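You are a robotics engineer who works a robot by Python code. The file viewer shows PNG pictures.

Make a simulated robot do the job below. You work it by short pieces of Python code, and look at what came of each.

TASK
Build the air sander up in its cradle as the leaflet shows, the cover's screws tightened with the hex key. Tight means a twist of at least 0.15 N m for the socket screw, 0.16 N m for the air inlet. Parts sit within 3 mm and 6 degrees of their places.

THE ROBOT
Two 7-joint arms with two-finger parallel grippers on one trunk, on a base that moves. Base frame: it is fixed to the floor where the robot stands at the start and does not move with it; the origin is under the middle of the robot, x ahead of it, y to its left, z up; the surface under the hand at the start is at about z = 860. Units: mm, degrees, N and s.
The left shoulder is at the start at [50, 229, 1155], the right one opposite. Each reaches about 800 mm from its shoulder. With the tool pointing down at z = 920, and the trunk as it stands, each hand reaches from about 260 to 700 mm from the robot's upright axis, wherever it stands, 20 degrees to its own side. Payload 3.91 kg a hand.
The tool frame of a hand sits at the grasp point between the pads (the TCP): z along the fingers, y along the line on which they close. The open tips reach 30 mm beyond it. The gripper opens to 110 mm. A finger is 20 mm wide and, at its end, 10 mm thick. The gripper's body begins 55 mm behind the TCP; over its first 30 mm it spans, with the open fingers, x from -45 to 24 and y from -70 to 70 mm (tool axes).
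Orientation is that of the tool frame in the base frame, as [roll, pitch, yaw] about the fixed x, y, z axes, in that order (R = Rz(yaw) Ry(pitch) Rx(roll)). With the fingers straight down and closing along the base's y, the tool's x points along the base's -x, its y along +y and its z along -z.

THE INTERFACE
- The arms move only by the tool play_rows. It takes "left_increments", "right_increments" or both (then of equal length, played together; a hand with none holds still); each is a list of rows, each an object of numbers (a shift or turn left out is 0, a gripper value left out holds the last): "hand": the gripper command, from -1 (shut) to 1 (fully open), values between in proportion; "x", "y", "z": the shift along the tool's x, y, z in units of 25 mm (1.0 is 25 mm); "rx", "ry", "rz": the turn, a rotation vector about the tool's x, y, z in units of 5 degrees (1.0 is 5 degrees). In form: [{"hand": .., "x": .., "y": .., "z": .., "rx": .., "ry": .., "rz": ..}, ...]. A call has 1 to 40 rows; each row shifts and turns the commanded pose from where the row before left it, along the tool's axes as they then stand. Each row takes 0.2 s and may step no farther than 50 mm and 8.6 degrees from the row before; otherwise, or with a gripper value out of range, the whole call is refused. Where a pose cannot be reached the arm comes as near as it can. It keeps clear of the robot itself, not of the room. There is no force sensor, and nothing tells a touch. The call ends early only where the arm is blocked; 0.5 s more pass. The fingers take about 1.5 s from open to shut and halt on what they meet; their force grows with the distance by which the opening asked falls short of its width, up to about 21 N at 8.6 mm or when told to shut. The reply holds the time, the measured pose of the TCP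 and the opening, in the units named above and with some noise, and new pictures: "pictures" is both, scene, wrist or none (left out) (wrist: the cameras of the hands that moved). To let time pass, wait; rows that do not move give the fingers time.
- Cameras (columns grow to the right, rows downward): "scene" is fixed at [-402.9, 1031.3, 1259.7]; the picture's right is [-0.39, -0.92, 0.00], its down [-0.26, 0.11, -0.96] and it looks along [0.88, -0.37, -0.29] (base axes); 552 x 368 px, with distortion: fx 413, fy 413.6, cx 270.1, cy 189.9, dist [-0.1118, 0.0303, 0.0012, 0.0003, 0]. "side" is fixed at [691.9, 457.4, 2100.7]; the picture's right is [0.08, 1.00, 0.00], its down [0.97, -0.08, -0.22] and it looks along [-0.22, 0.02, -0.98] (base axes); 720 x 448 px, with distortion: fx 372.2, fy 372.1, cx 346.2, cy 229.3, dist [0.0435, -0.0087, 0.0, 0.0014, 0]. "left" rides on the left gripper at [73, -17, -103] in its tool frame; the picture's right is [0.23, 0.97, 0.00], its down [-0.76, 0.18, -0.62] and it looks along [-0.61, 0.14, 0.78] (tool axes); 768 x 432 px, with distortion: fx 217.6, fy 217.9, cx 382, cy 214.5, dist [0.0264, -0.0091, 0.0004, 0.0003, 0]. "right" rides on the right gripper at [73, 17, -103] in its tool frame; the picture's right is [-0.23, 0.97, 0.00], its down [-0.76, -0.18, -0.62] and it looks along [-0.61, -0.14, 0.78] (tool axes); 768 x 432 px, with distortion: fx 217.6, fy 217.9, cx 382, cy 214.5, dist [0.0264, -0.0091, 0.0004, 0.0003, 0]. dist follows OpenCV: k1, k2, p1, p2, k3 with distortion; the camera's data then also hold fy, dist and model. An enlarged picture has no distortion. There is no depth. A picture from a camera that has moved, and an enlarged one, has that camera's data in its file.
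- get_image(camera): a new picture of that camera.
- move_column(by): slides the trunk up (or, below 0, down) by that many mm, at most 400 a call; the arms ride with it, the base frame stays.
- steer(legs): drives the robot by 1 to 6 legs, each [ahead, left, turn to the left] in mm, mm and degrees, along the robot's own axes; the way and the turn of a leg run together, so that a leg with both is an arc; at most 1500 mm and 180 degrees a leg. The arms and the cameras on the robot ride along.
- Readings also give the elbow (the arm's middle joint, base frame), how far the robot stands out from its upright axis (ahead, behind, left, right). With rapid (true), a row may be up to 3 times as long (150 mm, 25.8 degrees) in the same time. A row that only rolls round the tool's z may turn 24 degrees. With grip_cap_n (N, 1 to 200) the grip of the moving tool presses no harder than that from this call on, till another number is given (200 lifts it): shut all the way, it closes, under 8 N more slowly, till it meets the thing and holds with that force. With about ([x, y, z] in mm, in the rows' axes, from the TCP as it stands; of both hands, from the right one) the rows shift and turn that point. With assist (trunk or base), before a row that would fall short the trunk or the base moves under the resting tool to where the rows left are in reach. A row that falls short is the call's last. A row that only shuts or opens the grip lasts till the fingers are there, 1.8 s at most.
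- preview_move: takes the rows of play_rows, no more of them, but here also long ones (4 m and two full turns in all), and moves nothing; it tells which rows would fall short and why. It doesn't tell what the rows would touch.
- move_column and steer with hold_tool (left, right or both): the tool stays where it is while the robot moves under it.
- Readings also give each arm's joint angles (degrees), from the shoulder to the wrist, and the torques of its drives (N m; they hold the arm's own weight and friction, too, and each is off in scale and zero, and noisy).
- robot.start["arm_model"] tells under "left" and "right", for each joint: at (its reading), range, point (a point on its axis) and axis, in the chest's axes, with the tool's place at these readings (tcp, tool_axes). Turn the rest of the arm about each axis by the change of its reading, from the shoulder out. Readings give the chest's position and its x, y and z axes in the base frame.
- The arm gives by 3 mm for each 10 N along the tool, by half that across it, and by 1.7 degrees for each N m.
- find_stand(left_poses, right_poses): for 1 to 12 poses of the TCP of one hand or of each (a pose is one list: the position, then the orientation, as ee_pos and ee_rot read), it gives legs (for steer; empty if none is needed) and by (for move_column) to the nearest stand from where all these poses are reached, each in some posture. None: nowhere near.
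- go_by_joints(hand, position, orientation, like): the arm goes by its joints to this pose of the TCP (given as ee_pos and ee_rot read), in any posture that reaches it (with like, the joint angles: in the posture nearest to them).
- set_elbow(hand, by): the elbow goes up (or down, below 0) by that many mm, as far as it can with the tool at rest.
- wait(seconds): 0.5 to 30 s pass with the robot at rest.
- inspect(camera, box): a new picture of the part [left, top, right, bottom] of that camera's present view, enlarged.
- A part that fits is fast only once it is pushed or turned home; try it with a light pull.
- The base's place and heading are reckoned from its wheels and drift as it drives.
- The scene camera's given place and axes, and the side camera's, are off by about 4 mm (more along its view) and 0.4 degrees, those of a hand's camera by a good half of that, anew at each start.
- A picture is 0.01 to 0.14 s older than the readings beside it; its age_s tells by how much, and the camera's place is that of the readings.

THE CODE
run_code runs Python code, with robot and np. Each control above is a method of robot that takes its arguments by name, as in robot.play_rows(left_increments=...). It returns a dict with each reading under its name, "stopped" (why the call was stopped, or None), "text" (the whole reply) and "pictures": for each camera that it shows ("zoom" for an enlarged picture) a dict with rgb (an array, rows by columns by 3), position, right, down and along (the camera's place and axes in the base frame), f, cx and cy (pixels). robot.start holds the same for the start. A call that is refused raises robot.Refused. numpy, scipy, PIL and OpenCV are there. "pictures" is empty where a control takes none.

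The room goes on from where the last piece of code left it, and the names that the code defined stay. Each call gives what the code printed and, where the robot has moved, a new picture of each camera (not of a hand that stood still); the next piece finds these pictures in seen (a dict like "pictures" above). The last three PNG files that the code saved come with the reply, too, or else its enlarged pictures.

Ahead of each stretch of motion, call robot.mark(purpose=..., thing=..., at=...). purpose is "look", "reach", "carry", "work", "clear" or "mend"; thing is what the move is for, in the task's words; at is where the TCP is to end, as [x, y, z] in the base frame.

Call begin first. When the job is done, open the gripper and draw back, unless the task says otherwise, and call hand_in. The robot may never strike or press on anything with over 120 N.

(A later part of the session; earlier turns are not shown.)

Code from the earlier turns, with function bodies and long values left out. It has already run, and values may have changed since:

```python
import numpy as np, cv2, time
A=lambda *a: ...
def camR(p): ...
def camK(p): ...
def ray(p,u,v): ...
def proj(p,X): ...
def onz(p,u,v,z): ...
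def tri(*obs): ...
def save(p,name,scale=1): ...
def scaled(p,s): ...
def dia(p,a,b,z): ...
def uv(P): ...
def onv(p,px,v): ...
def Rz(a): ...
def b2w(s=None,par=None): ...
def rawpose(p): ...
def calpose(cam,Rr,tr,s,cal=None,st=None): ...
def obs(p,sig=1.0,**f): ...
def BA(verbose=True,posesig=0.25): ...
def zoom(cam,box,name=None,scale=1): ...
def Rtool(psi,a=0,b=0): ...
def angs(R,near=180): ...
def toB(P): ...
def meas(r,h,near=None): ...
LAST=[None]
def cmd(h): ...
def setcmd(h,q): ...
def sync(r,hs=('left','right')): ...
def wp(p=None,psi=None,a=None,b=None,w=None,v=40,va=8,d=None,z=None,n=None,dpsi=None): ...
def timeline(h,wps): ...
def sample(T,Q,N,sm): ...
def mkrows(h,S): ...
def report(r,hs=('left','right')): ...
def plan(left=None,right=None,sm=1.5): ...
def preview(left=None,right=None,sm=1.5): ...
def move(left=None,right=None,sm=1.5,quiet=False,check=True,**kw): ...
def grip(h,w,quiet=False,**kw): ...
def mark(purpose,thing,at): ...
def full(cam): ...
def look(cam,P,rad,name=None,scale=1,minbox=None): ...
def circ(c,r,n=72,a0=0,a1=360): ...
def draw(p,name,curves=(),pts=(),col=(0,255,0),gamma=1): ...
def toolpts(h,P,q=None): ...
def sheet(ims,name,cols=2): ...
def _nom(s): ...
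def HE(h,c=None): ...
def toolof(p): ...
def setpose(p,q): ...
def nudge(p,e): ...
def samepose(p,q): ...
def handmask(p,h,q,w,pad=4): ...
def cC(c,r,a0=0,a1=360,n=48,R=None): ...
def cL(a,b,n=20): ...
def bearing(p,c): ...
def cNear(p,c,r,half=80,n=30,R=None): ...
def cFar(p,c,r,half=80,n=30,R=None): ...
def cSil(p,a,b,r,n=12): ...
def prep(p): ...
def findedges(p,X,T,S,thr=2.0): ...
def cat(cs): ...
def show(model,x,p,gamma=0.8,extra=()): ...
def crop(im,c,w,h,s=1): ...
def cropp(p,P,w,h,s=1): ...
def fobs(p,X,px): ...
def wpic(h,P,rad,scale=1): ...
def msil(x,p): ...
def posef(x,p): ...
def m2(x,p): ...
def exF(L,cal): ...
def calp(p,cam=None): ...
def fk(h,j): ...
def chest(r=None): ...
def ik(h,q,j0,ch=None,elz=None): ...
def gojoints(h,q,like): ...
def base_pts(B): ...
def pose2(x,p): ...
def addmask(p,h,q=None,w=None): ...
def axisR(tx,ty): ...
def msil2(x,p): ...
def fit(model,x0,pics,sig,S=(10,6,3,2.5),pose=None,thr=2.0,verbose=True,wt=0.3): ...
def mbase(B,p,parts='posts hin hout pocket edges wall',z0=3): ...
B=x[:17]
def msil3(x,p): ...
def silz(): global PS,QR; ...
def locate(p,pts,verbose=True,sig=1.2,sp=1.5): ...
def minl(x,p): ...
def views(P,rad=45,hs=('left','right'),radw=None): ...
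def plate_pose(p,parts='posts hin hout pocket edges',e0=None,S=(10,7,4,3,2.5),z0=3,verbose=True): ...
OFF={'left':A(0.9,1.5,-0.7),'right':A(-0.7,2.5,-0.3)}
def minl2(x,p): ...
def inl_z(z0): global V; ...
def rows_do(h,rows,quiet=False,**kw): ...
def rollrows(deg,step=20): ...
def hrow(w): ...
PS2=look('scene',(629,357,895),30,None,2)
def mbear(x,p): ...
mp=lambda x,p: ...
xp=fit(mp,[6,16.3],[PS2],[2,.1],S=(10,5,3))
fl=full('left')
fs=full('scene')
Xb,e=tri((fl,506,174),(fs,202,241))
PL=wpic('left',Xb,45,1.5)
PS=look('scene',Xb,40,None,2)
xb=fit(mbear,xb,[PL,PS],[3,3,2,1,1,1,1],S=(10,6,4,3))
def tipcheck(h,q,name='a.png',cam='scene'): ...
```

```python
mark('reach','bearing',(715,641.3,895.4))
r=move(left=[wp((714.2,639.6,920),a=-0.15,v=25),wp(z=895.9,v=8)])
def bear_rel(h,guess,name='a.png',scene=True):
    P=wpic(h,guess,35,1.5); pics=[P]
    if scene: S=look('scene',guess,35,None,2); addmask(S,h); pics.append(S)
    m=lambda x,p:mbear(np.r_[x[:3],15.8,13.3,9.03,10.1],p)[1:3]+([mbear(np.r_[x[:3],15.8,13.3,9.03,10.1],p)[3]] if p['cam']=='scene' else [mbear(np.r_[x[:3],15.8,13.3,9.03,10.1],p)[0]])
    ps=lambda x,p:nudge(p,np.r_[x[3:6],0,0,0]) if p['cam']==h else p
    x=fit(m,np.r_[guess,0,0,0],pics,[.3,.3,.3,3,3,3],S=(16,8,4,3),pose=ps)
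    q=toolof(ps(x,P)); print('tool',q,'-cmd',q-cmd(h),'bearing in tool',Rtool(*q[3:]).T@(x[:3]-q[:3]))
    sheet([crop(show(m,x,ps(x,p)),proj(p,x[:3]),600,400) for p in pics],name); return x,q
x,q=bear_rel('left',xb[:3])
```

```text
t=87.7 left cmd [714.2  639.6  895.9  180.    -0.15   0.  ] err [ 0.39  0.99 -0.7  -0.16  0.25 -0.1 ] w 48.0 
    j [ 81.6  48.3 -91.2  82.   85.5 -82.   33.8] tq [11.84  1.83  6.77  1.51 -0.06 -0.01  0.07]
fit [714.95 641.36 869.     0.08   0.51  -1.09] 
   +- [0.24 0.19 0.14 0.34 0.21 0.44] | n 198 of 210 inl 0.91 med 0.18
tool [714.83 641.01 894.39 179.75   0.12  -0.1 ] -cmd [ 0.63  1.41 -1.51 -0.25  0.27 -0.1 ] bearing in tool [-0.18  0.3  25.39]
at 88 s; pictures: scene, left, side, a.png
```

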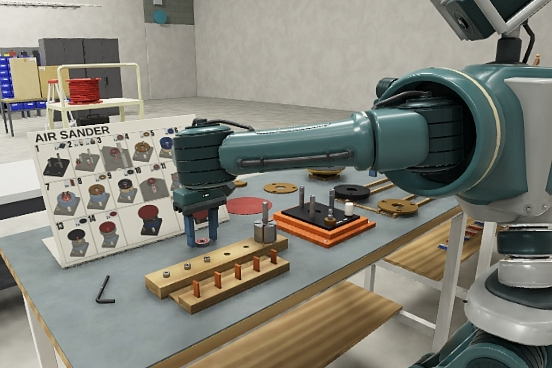

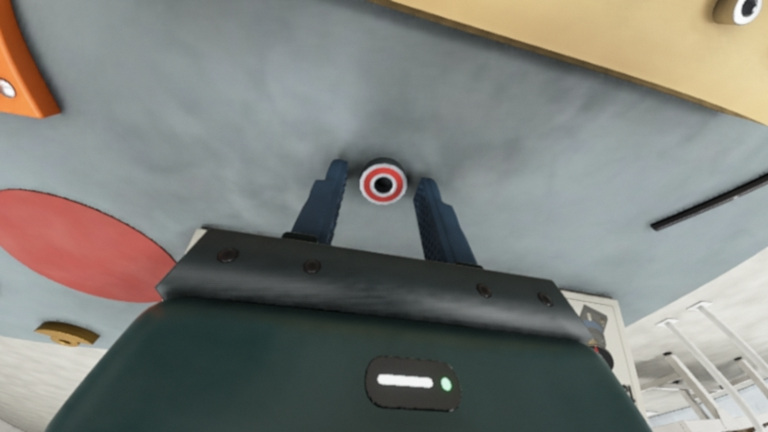

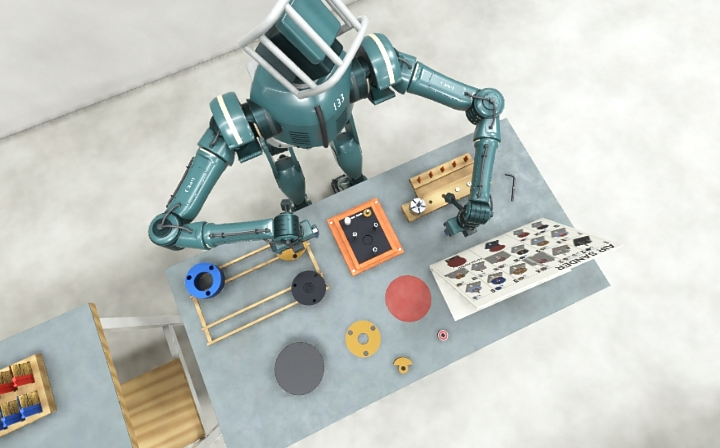

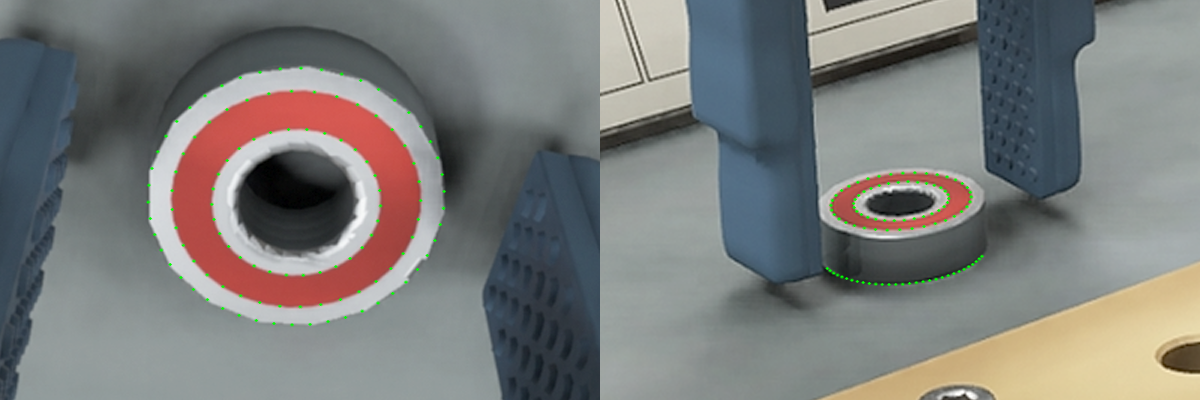

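```python
r=move(left=[wp(d=(0,0.3,0.9),w=40,n=1)],sm=0,quiet=True); r=grip('left',0)
mark('carry','bearing',(628.9,356.9,921))
r=move(left=[wp(z=915,v=15),wp((700,520,1000),v=35),wp((628.3,355.3,1005),v=35),wp(z=985,v=20),wp(z=935,v=17)])
Vw=views((610,357,905),100); V=views((629,357,900),40)
QL=plate_pose(Vw['left'],'posts edges'); QR=plate_pose(Vw['right'],'posts edges')
V['left']=samepose(V['left'],QL); V['right']=samepose(V['right'],QR)
def mb2(x,p):
    c=A(x[:3]); R=axisR(x[3],x[4]); ax=R[:,2]
    return [cC(c,13.3,R=R),cC(c,9.03,R=R),cNear(p,c-ax*10,15.8,60,R=R)]
g=toolpts('left',(0,0,26.3),toolof(QL))
xb=fit(mb2,np.r_[g,0,0],list(V.values()),[1,1,1,2,2],S=(10,6,4,3))
sheet([crop(show(mb2,xb,p,0.7,[circ(B[:3],17.1)]),proj(p,xb[:3]),500,400) for p in V.values()],'a.png',3); print(B[:3])
```

```text
t=89.1 left cmd [714.2  639.9  896.8  180.    -0.15   0.  ] err [-0.97  0.43 -0.3  -0.16 -0.05  0.3 ] w 29.1 
    j [ 81.6  48.7 -91.   82.4  85.5 -81.7  33.8] tq [12.15  1.17  6.52  1.28 -0.04 -0.08  0.04]
t=92.8 left cmd [628.3  355.3  935.   180.    -0.15   0.  ] err [ 0.4  -1.9   0.   -0.16 -0.15  0.3 ] w 29.1 
    j [ 84.9  17.1 -91.4  93.7  84.8 -87.1  76.5] tq [12.37  0.75  6.94  1.64 -0.07  0.01  0.08]
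fit [-0.88  2.35 -0.34 -0.    0.    0.04] 
   +- [0.25 0.23 0.39 0.08 0.08 0.08] | n 169 of 256 inl 0.73 med 0.45
tool [628.65 356.76 935.26 179.72  -0.23   0.32] minus cmd [ 0.35  1.46  0.26 -0.28 -0.08  0.32]
fit [ 0.99  0.42 -1.53 -0.02 -0.01  0.02] 
   +- [0.39 0.42 0.58 0.07 0.07 0.07] | n 147 of 256 inl 0.73 med 0.43
tool [559.75 148.49 999.4  180.16   0.04  -0.07] minus cmd [-0.28  2.78 -0.6   0.14  0.04 -0.07]
fit [629.51 356.41 908.24  -0.46   0.22] 
   +- [0.13 0.07 0.2  0.52 0.89] | n 181 of 378 inl 0.75 med 0.38
[628.94 356.88 890.64]
at 93 s; pictures: scene, left, side, a.png
```

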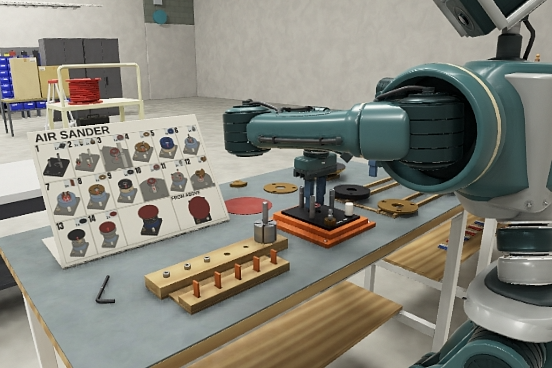

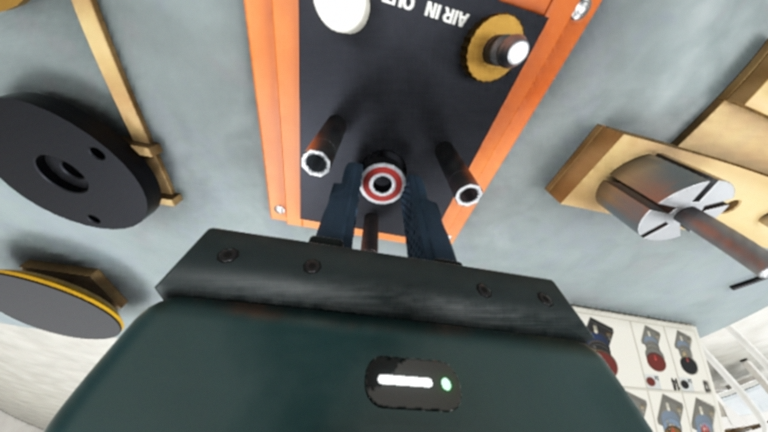

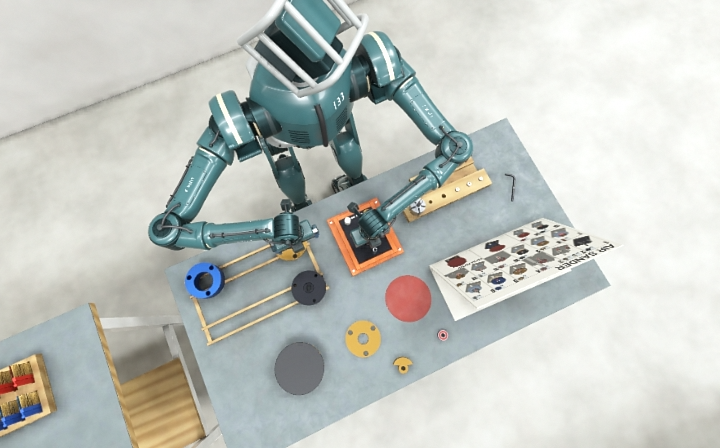

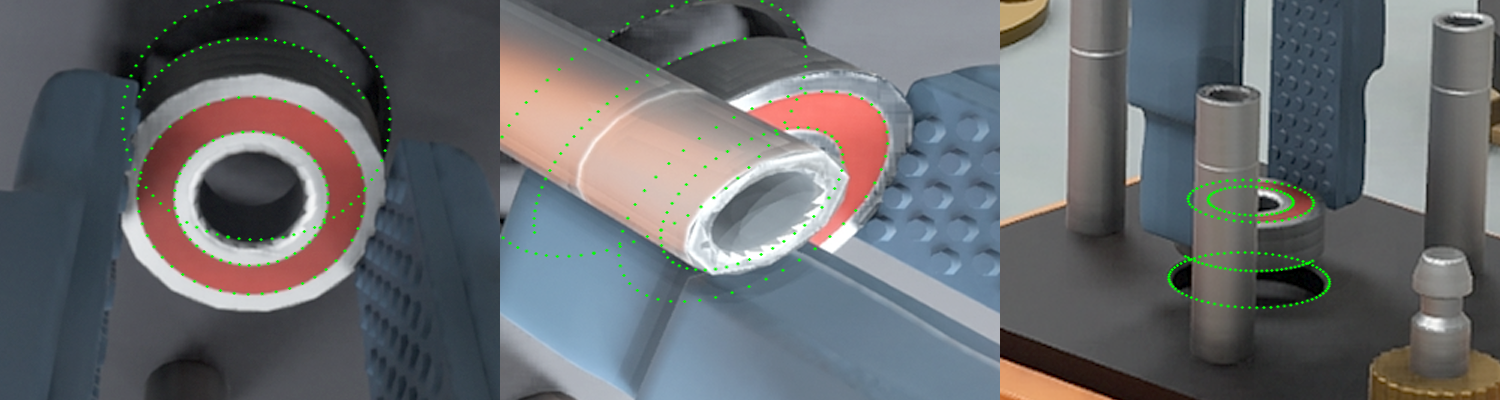

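```python
r=move(left=[wp(d=(-0.5,0.45,-5),v=5),wp(d=(0,0,-11.5),v=3)])
def bear_meas(g,parts='posts edges'):
    global V,QL
    Vw=views((610,357,905),100,hs=('left',)); V=views((629,357,g[2]),40)
    QL=plate_pose(Vw['left'],parts,verbose=False)
    V['left']=samepose(V['left'],QL); V['right']=samepose(V['right'],QR)
    m=lambda x,p:mb2(x,p)[:2]
    xb=fit(m,np.r_[g,0,0],list(V.values()),[.5,.5,1,1,1],S=(10,6,4,3))
    sheet([crop(show(m,xb,p,0.7),proj(p,xb[:3]),500,400) for p in V.values()],'a.png',3); return xb
xb=bear_meas([628.9,356.9,895])
```

```text
t=94.3 left cmd [627.8  355.75 918.5  180.    -0.15   0.  ] err [ 0.78  0.02  3.5  -0.16 -0.35  0.2 ] w 29.1 
    j [ 83.6  17.  -92.2  93.4  83.3 -86.   76.5] tq [10.41  0.28  5.17  1.4   0.    0.05  0.07]
tool [628.22 357.04 921.7  179.77  -0.18   0.35] minus cmd [ 0.42  1.29  3.2  -0.23 -0.03  0.35]
fit [628.86 356.65 895.04  -0.07   0.11] 
   +- [0.18 0.08 0.28 0.54 0.72] | n 103 of 288 inl 0.95 med 0.14
at 94 s; pictures: scene, left, side, a.png
```

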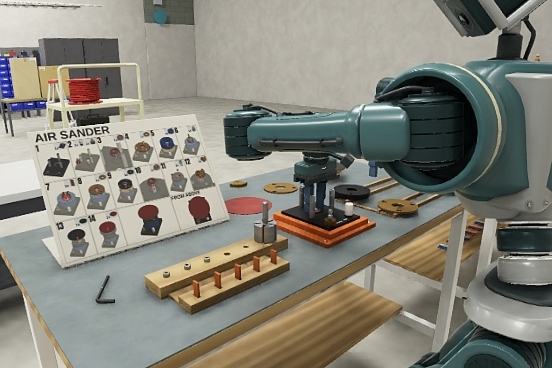

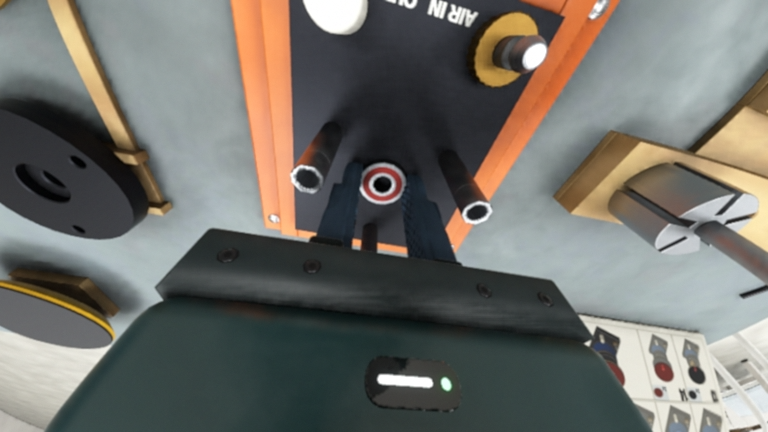

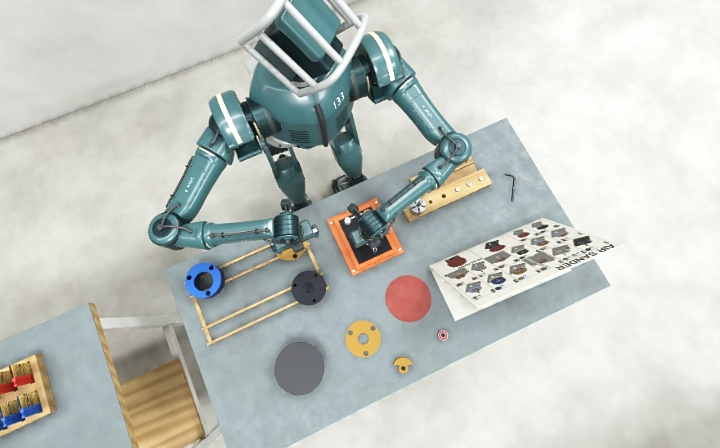

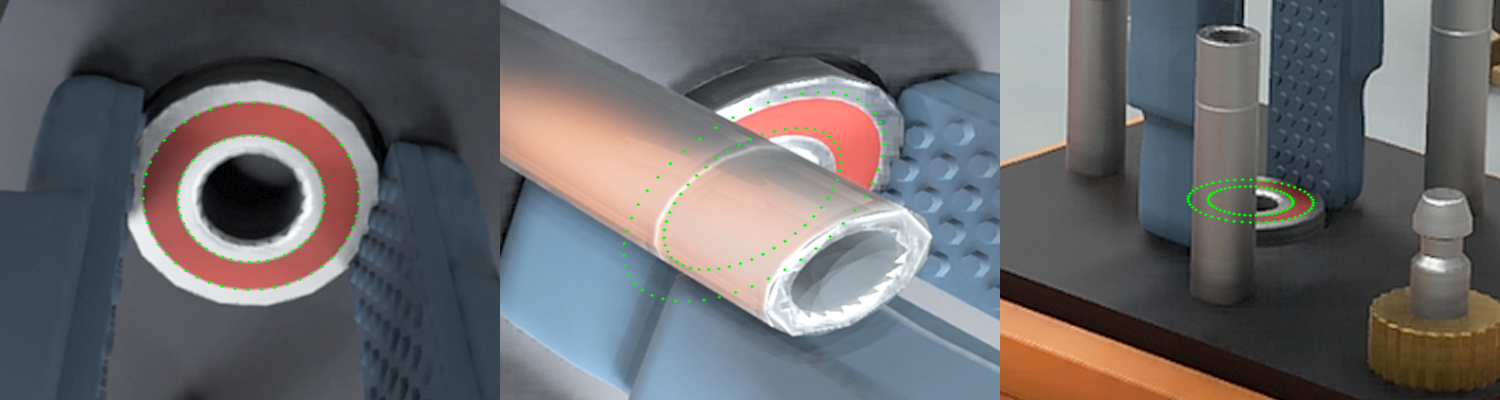

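```python
mark('work','bearing',(628.9,356.9,921))
r=move(left=[wp(d=(0,0,-3),v=3)],sm=0)
r=move(left=[wp(z=923.0,v=4)],sm=0)
xb=bear_meas([628.9,356.9,895])
```

```text
t=94.8 left cmd [627.8  355.75 915.5  180.    -0.15   0.  ] err [ 0.66 -0.04  6.4  -0.16 -0.45  0.3 ] w 29.1 
    j [ 83.5  17.  -92.2  93.4  83.2 -85.9  76.4] tq [ 8.1  -0.12  3.66  0.75 -0.2   0.44  0.04]
t=95.4 left cmd [627.8  355.75 923.   180.    -0.15   0.  ] err [-0.13  0.14  0.5  -0.06 -0.05  0.2 ] w 29.1 
    j [ 83.6  17.2 -92.   93.7  83.4 -86.2  76.5] tq [12.65  0.66  7.07  1.36  0.07 -0.07  0.03]
tool [627.43 357.74 922.82 179.75  -0.15   0.25] minus cmd [-0.37  1.99 -0.18 -0.25 -0.    0.25]
fit [628.49 357.44 895.52  -0.28  -0.17] 
   +- [0.13 0.08 0.2  0.52 0.74] | n 135 of 288 inl 0.84 med 0.32
at 95 s; pictures: scene, side, a.png
```

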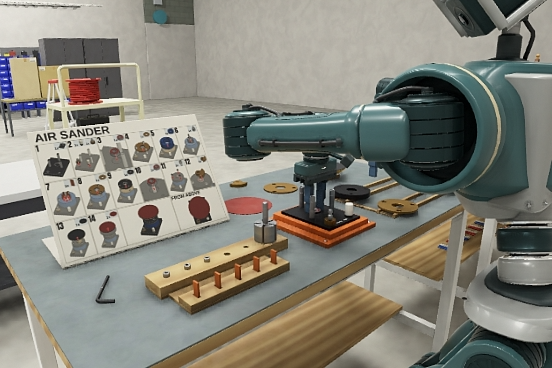

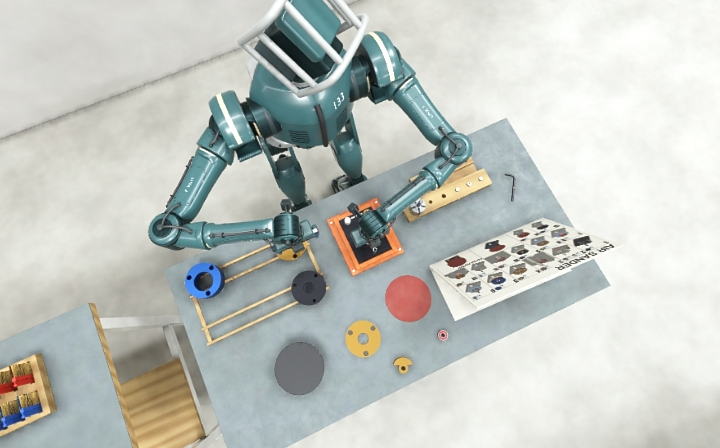

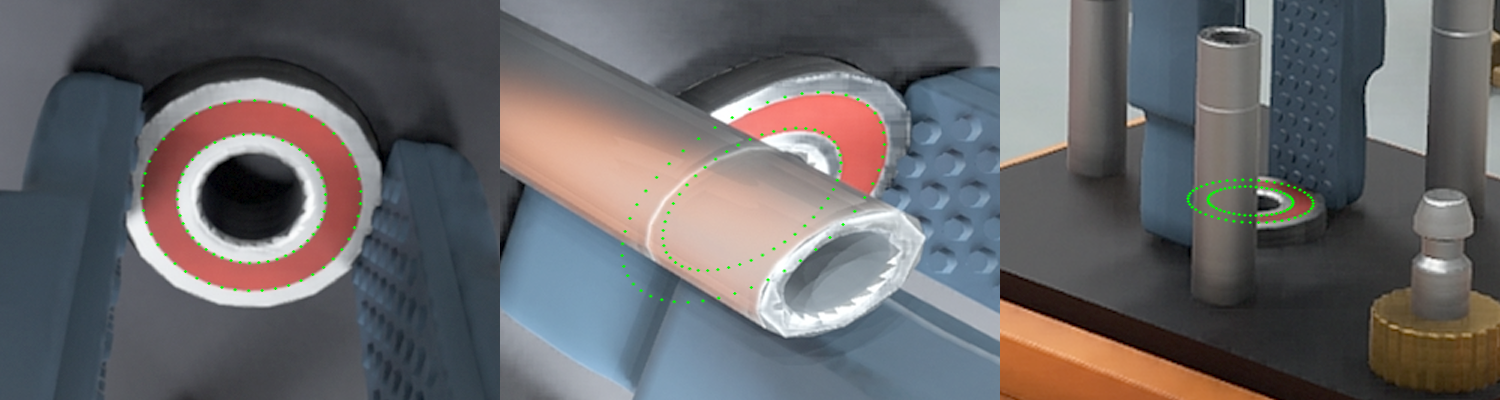

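```python
r=move(left=[wp(z=921.0,v=3),wp(w=40,n=2),wp(n=1)],sm=0,quiet=True)
mark('clear','bearing',(600,552,1030))
r=move(left=[wp(z=1010,v=25),wp((598,550,1025),v=35)])
PRw=wpic('right',(600,356,905),100,1.5); QR=plate_pose(PRw,'posts edges')
PG=samepose(wpic('right',(529,117,876),70,1.5),QR); SG=look('scene',(529,117,876),45,None,2); TG=look('side',(529,117,876),80,None,1.5)
def holes(c,yaw,R=None):
    R=Rz(yaw) if R is None else R@Rz(yaw)
    return [A(c)+R@A(45*np.cos(np.radians(t)),45*np.sin(np.radians(t)),0) for t in (125,-125,0)]
def mgas(x,p,Ro=None):
    c=A(x[:3]); cs=[cC(c,x[4],n=90),cC(c,x[5],n=40)]+[cC(h,x[6],n=24) for h in holes(c,x[3])]
    if p['cam']=='scene': cs.append(cNear(p,c-[0,0,x[7]],x[4],70))
    return cs
xg=fit(mgas,[528.8,117.4,876,0,55.8,17,7.3,4],[PG,SG],[2,2,2,2,1,1,1,1],S=(10,6,4,3))
save(crop(show(mgas,xg,PG),proj(PG,xg[:3]),700,652),'a.png'); save(crop(show(mgas,xg,SG),proj(SG,xg[:3]),700,400),'b.png')
```

```text
t=99.4 left cmd [ 598.    550.   1025.    180.     -0.15    0.  ] err [ 0.19 -0.21  0.3  -0.06  0.25  0.  ] w 39.8 
    j [ 92.   52.3 -82.6 114.3  95.  -97.7  62.2] tq [ 9.93 -0.1   6.29  0.13 -0.02 -0.12  0.11]
fit [ 1.01  0.5  -1.45 -0.02 -0.02  0.03] 
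   +- [0.37 0.37 0.52 0.07 0.07 0.07] | n 215 of 256 inl 0.80 med 0.36
tool [559.69 148.5  999.35 180.17   0.06  -0.08] minus cmd [-0.34  2.78 -0.65  0.14  0.06 -0.08]
fit [529.8  118.09 875.61   0.05  55.62  17.41   7.6    4.8 ] 
   +- [0.09 0.09 0.12 0.17 0.09 0.11 0.1  0.25] | n 408 of 434 inl 0.67 med 0.57
at 99 s; pictures: scene, left, side, a.png, b.png
```

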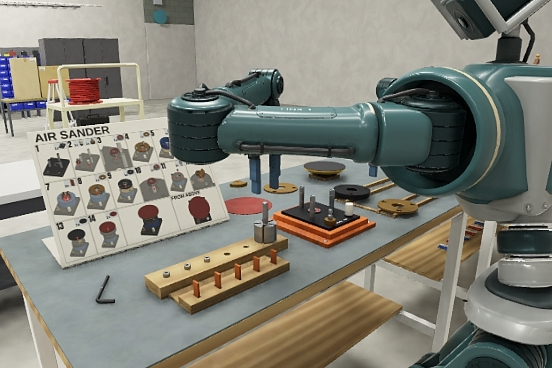

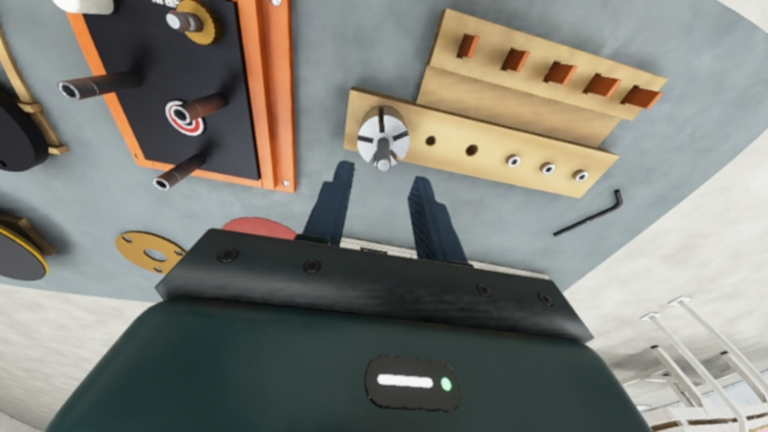

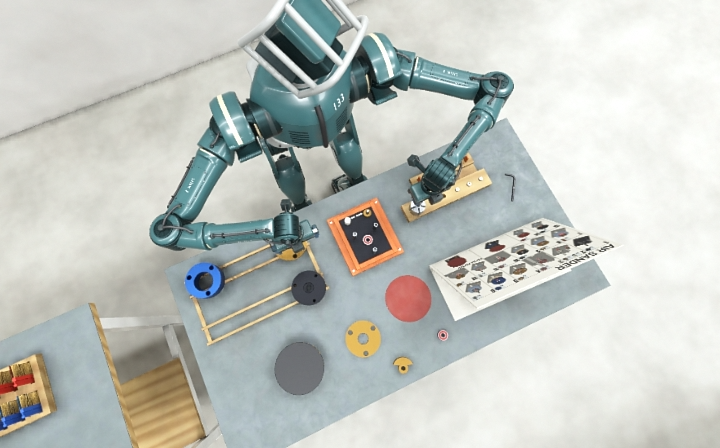

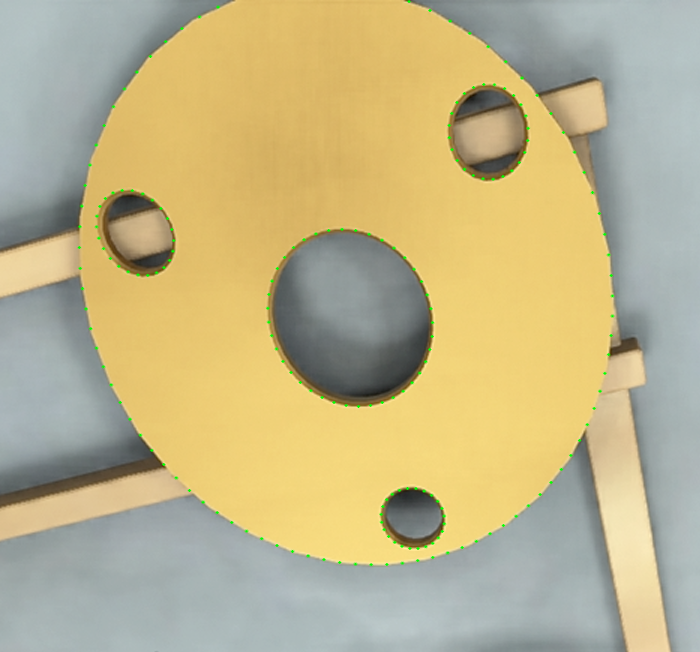

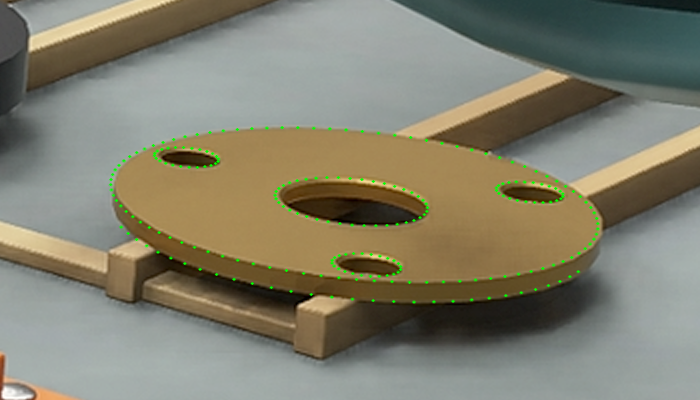

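```python
G1=xg[:3].copy()
mark('reach','first end plate',(G1[0]+20,G1[1],901.5))
r=move(right=[wp((G1[0]+34,G1[1]-2.8,930),psi=179.85,v=25),wp(z=903,v=10)])
def gas_rel(h,g,yaw,name='a.png',sig=.3):
    P=wpic(h,g,68,1.5); S=look('scene',g,45,None,2); addmask(S,h); pics=[P,S]
    m=lambda x,p:mgas(np.r_[x[:4],55.65,17.45,7.65,4.6],p)
    ps=lambda x,p:nudge(p,np.r_[x[4:7],0,0,0]) if p['cam']==h else p
    x=fit(m,np.r_[g,yaw,(cmd(h)[:3]+OFF[h]-toolof(P)[:3])*.7],pics,[sig,sig,sig,1,2,2,2],S=(12,8,4,3),pose=ps)
    q=toolof(ps(x,P)); print('tool',q,'-cmd',q-cmd(h),'part in tool',Rtool(*q[3:]).T@(x[:3]-q[:3]))
    sheet([crop(show(m,x,ps(x,p)),proj(p,x[:3]),760,600) for p in pics],name); return x,q
x,q=gas_rel('right',G1,0)
```

```text
t=101.3 right cmd [563.8  115.29 903.   179.85  -0.    -0.  ] err [-0.31  0.46  0.6   0.19 -0.1   0.  ] w 109.8 
    j [ 74.9  59.1 -85.2 122.3  79.2 -87.3  63.1] tq [13.64  2.    7.59  1.29  0.06  0.18  0.19]
fit [529.3  117.79 875.71   0.09   0.19   1.6   -1.3 ] 
   +- [0.2  0.26 0.12 0.14 0.22 0.27 0.22] | n 389 of 434 inl 0.82 med 0.40
tool [563.18 117.64 902.6  180.22   0.08   0.02] -cmd [-0.62  2.35 -0.4   0.37  0.08  0.02] part in tool [33.84  0.29 26.94]
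at 101 s; pictures: scene, right, side, a.png
```

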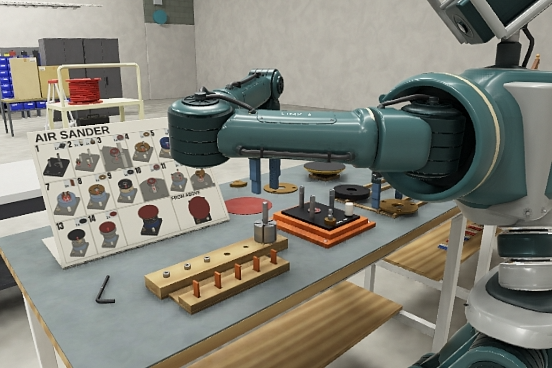

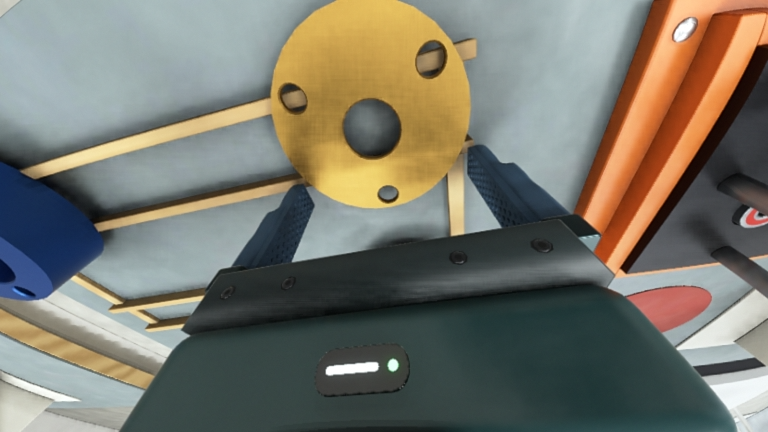

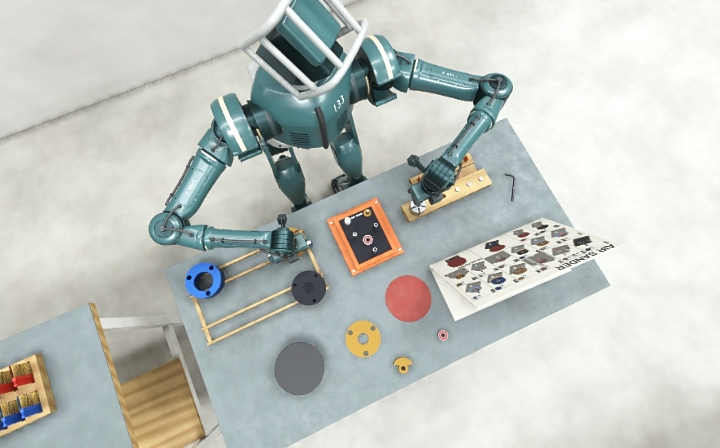

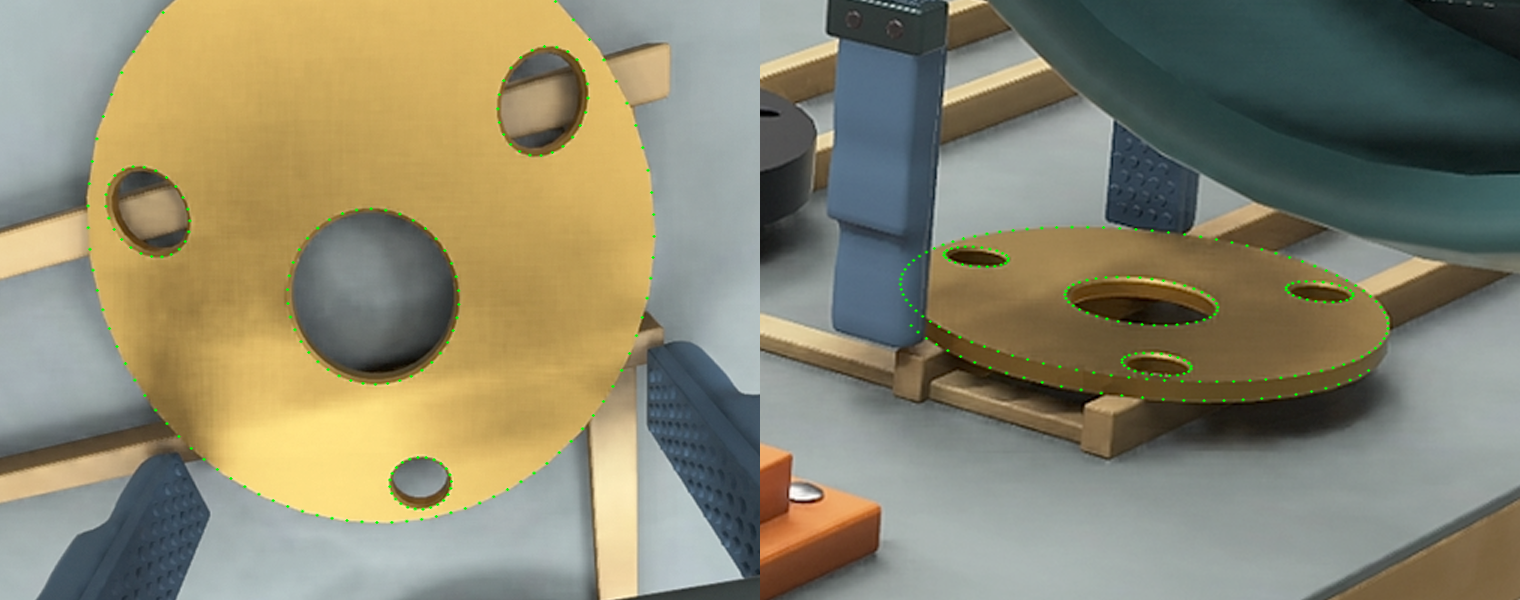

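```python
r=move(right=[wp(d=(-6,0.15,-1.15),v=6),wp(d=(-8.3,0.05,0),v=4)],quiet=True); r=grip('right',0)
mark('carry','first end plate',(649,357,921))
r=move(right=[wp(d=(0,0,8),v=4)])
def mgas2(x,p):
    c=A(x[:3]); R=axisR(x[4],x[5]); cs=[cC(c,55.65,n=90,R=R),cC(c,17.45,n=40,R=R)]+[cC(h,7.65,n=24,R=R) for h in holes(c,x[3],R)]
    if p['cam']=='scene': cs.append(cNear(p,c-R[:,2]*4.6,55.65,70,R=R))
    return cs
P=wpic('right',G1+[0,0,8],68,1.5); S=look('scene',G1+[0,0,8],45,None,2); addmask(S,'right')
sheet([crop(p['rgb'],proj(p,G1+[0,0,8]),760,600) for p in (P,S)],'a.png')
```

```text
t=103.1 right cmd [549.5  115.49 901.85 179.85  -0.    -0.  ] err [-0.83  0.93  1.35  0.39  0.    0.  ] w 109.7 
    j [ 74.3  60.4 -85.2 125.3  78.6 -87.2  64.8] tq [13.05  2.49  7.26  1.32  0.2   0.23  0.13]
t=104.3 right cmd [549.5  115.49 909.85 179.85  -0.    -0.  ] err [-0.58 -1.06  1.45  0.19  0.1   0.  ] w 109.4 
    j [ 75.1  60.6 -84.5 125.7  79.6 -88.1  64.9] tq [15.2   2.43  8.33  1.89  0.05  0.07  0.22]
at 104 s; pictures: scene, right, side, a.png
```

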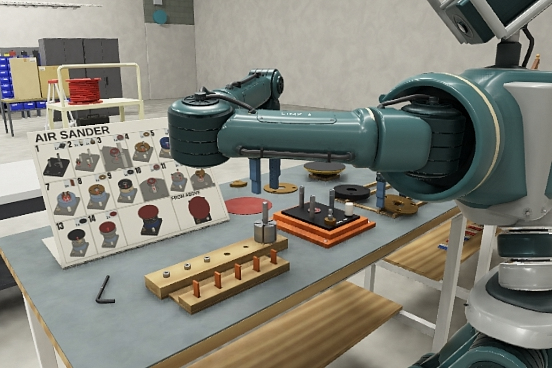

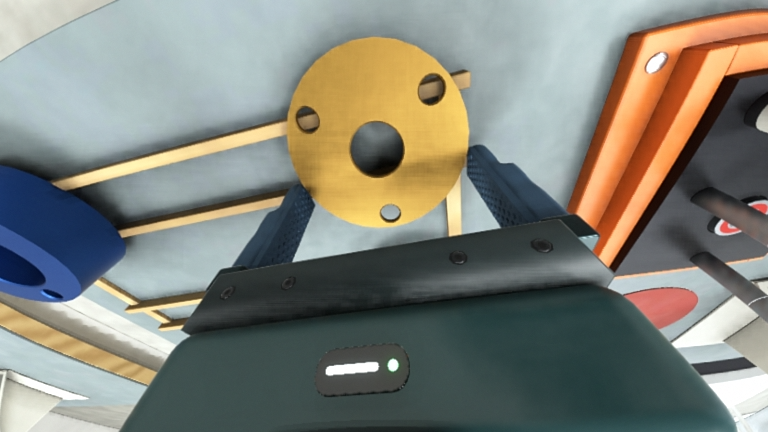

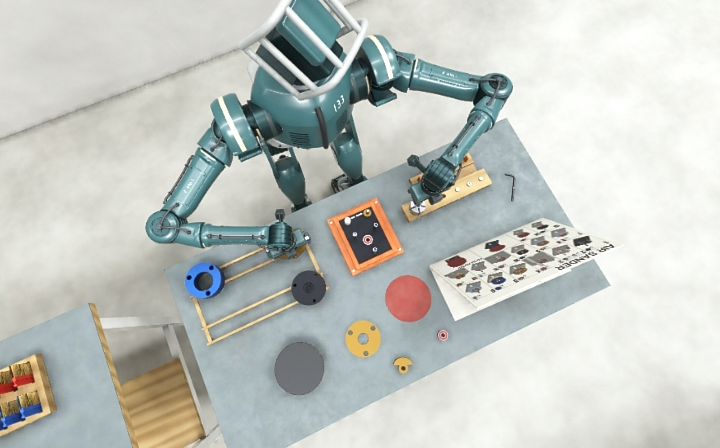

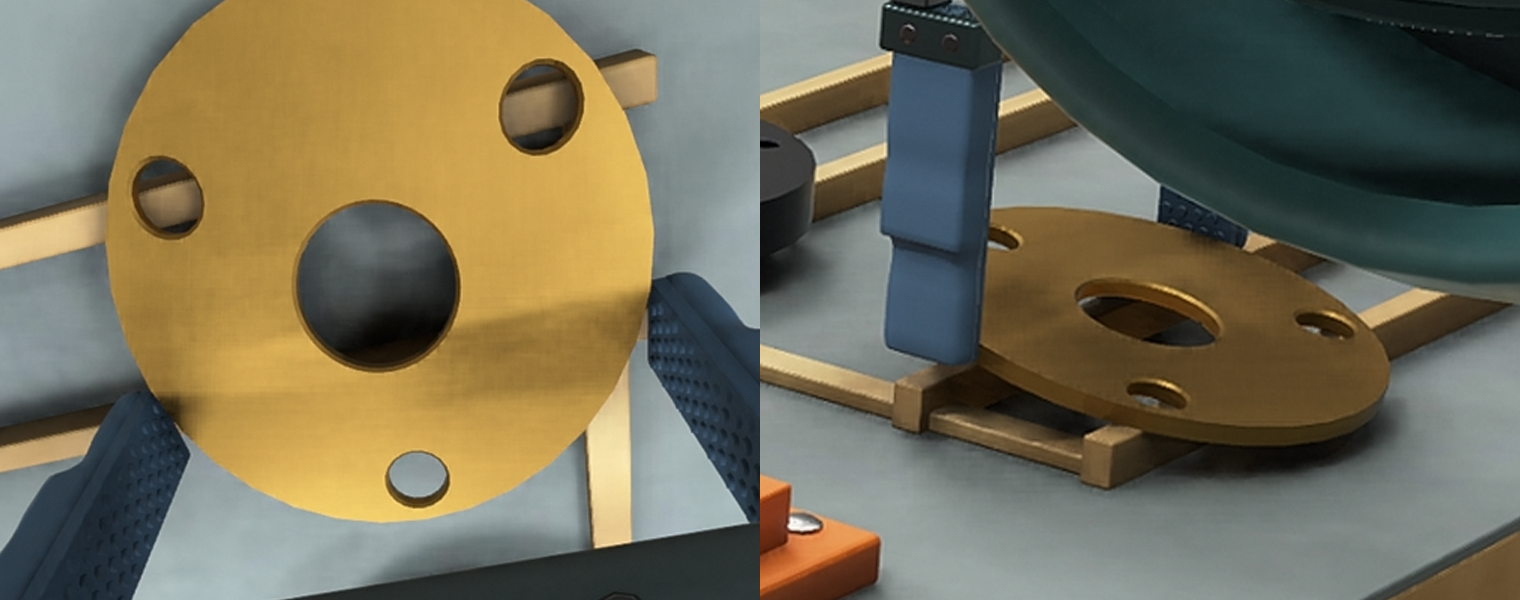

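```python
mark('mend','first end plate',(545,87,901))
r=move(right=[wp(d=(0,0,-7.8),v=4),wp(w=110,n=1),wp(w=110,n=1)],sm=0,quiet=True) if False else None
r=move(right=[wp(d=(0,0,-7.8),v=4)],sm=0,quiet=True); r=grip('right',110,quiet=True)
def radial(c,ang,r0): return A(c[0]+r0*np.cos(np.radians(ang)),c[1]+r0*np.sin(np.radians(ang)))
t=radial(G1,-62.5,34.5)-A(-0.6,2.4)
r=move(right=[wp(d=(10,0,1),v=7),wp(d=(3,0,14),v=10),wp((t[0],t[1],922),psi=207.3,w=53,v=15)])
x,q=gas_rel('right',G1,0,sig=3)
```

```text
t=107.7 right cmd [546.33  85.09 922.   207.3   -0.    -0.  ] err [-1.79  0.45  0.9  -0.16 -0.3   0.1 ] w 52.7 
    j [ 78.5  66.8 -85.3 126.8  82.7 -87.8  32.8] tq [12.73  1.66  7.19  1.29  0.16  0.08  0.21]
fit [527.31 118.1  875.67  -1.23   0.17  -0.35  -1.19] 
   +- [0.69 1.22 0.47 0.14 0.69 1.23 0.52] | n 395 of 434 inl 0.90 med 0.28
tool [545.16  87.66 921.71 207.1   -0.17  -0.03] -cmd [-1.17  2.57 -0.29 -0.2  -0.17 -0.03] part in tool [ 2.15 35.21 46.05]
at 108 s; pictures: scene, right, side, a.png
```

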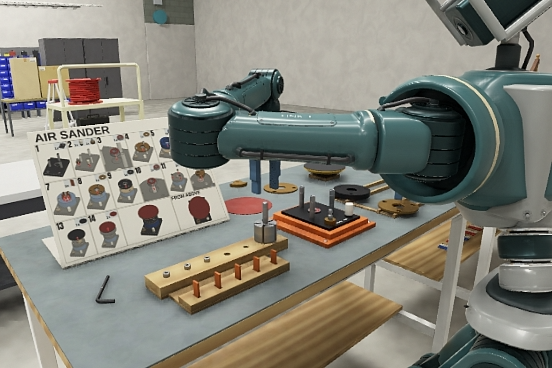

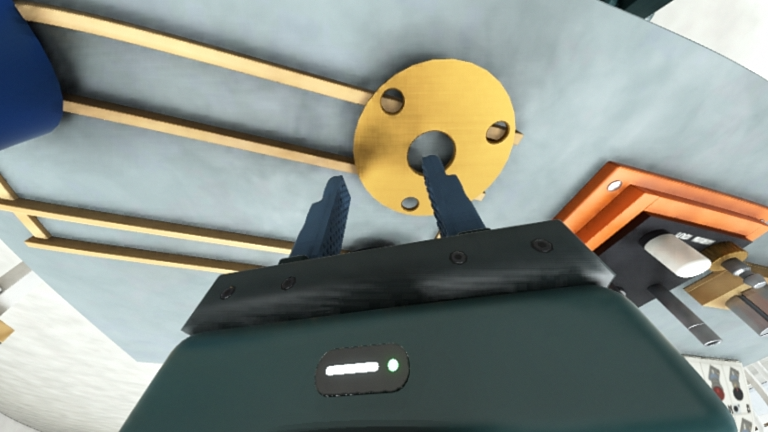

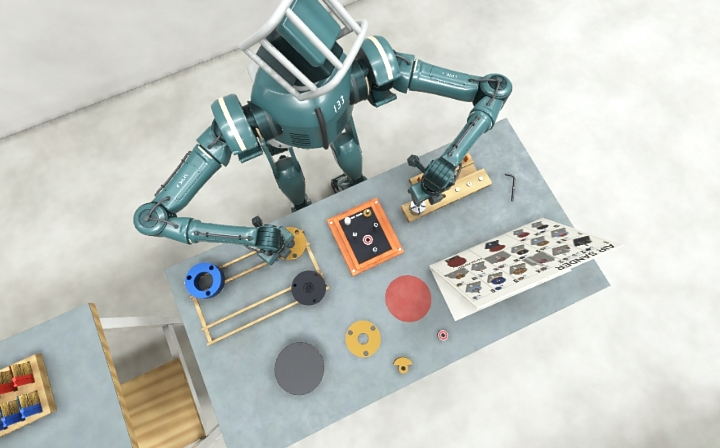

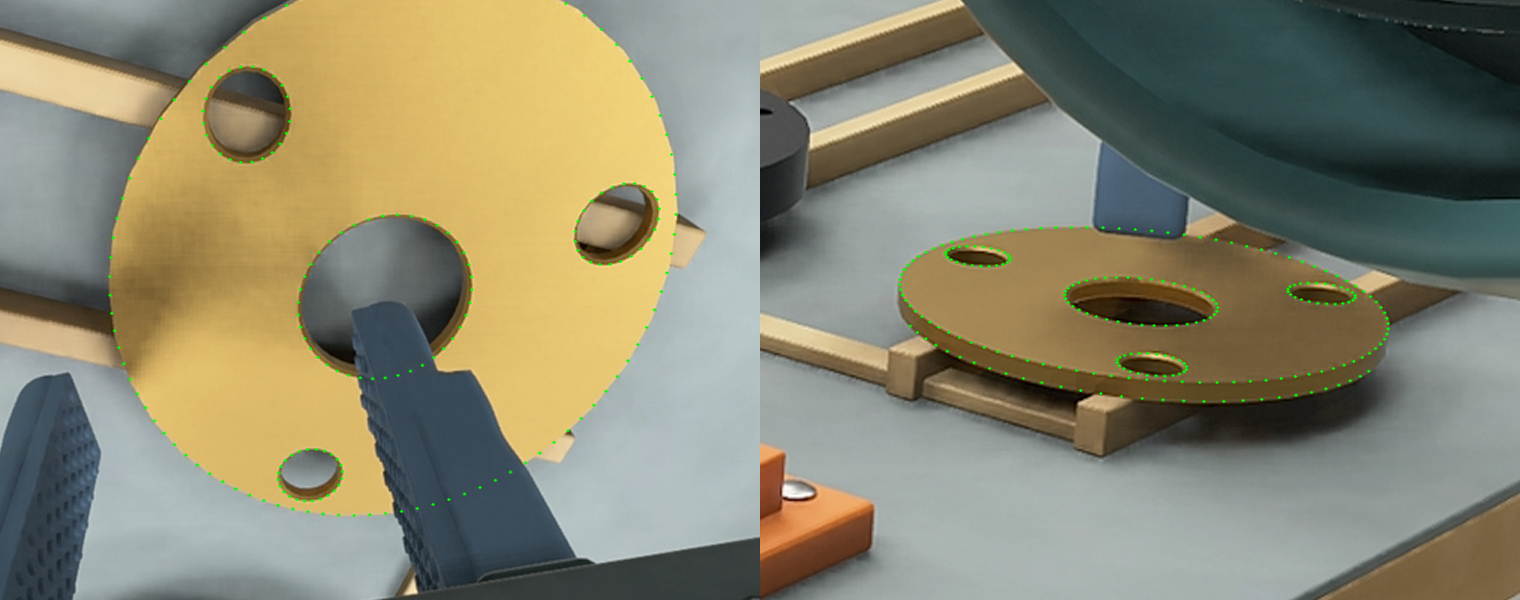

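```python
def tvec(h,v): return Rtool(*cmd(h)[3:])@A(v)
r=move(right=[wp(d=tvec('right',(2.15,0.7,10)),v=10),wp(d=(0,0,-10.2),v=6)],quiet=True); r=grip('right',0)
mark('carry','first end plate',(645,326,921))
t=radial(B,-62.5,34.6)-A(-1.0,2.5)
r=move(right=[wp(d=(0,0,15),v=8),wp(d=(10,20,70),v=25),wp((t[0],t[1],1003),psi=208.5,v=30),wp(z=983,v=12)])
def held_gas(h,g,yaw=0,parts='posts edges',other=True,ztop=None):
    global QL,QR,V
    oth='left' if h=='right' else 'right'
    Vw=views((610,357,905),110); V=views(g,66)
    Q={k:plate_pose(Vw[k],parts) for k in (h,oth)}
    for k in Q: V[k]=samepose(V[k],Q[k])
    QL,QR=Q['left'],Q['right']
    x=fit(mgas2,np.r_[g,yaw,0,0],list(V.values()),[2,2,2,2,2,2],S=(14,8,4,3))
    tops=[circ(P+[0,0,56],6.4,24) for P in base_pts(B)[2]]
    sheet([crop(show(mgas2,x,p,0.8,tops),proj(p,x[:3]),760,520) for p in V.values()],'a.png',2)
    print('offset from base',x[:2]-B[:2],'yaw',x[3]-B[3]); return x
x=held_gas('right',[628.9,356.9,957])
```

```text
t=110.1 right cmd [544.1   84.72 901.8  207.3   -0.    -0.  ] err [-1.12  1.47 -0.1   0.34 -0.2   0.  ] w 41.8 
    j [ 75.9  66.6 -86.8 126.4  79.7 -85.4  32.5] tq [12.27  2.67  7.25  1.38  0.04  0.16  0.19]
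t=113.6 right cmd [645.92 323.69 983.   208.5   -0.    -0.  ] err [-0.58  1.77 -0.3  -0.06  0.1   0.  ] w 41.8 
    j [ 87.6  16.5 -83.9  90.3  87.7 -95.5  45.1] tq [21.94  0.35  9.57  0.55  0.24  0.24  0.17]
fit [-0.67  0.51 -0.81 -0.01  0.    0.01] 
   +- [0.39 0.31 0.8  0.08 0.08 0.08] | n 71 of 256 inl 0.83 med 0.28
tool [644.88 326.27 981.48 208.6    0.09   0.05] minus cmd [-1.04  2.58 -1.52  0.1   0.09  0.05]
fit [-1.25  0.82 -1.61  0.    0.01  0.01] 
   +- [0.4  0.43 0.59 0.07 0.07 0.07] | n 126 of 256 inl 0.85 med 0.30
tool [ 599.46  550.73 1024.02  179.76    0.06   -0.  ] minus cmd [ 1.46  0.73 -0.98 -0.24  0.21 -0.  ]
fit [628.87 356.35 956.52  -0.63   0.1    0.17] 
   +- [0.1  0.09 0.07 0.16 0.1  0.1 ] | n 522 of 636 inl 0.61 med 0.67
offset from base [-0.08 -0.53] yaw -0.6436286787424922
at 114 s; pictures: scene, right, side, a.png
```

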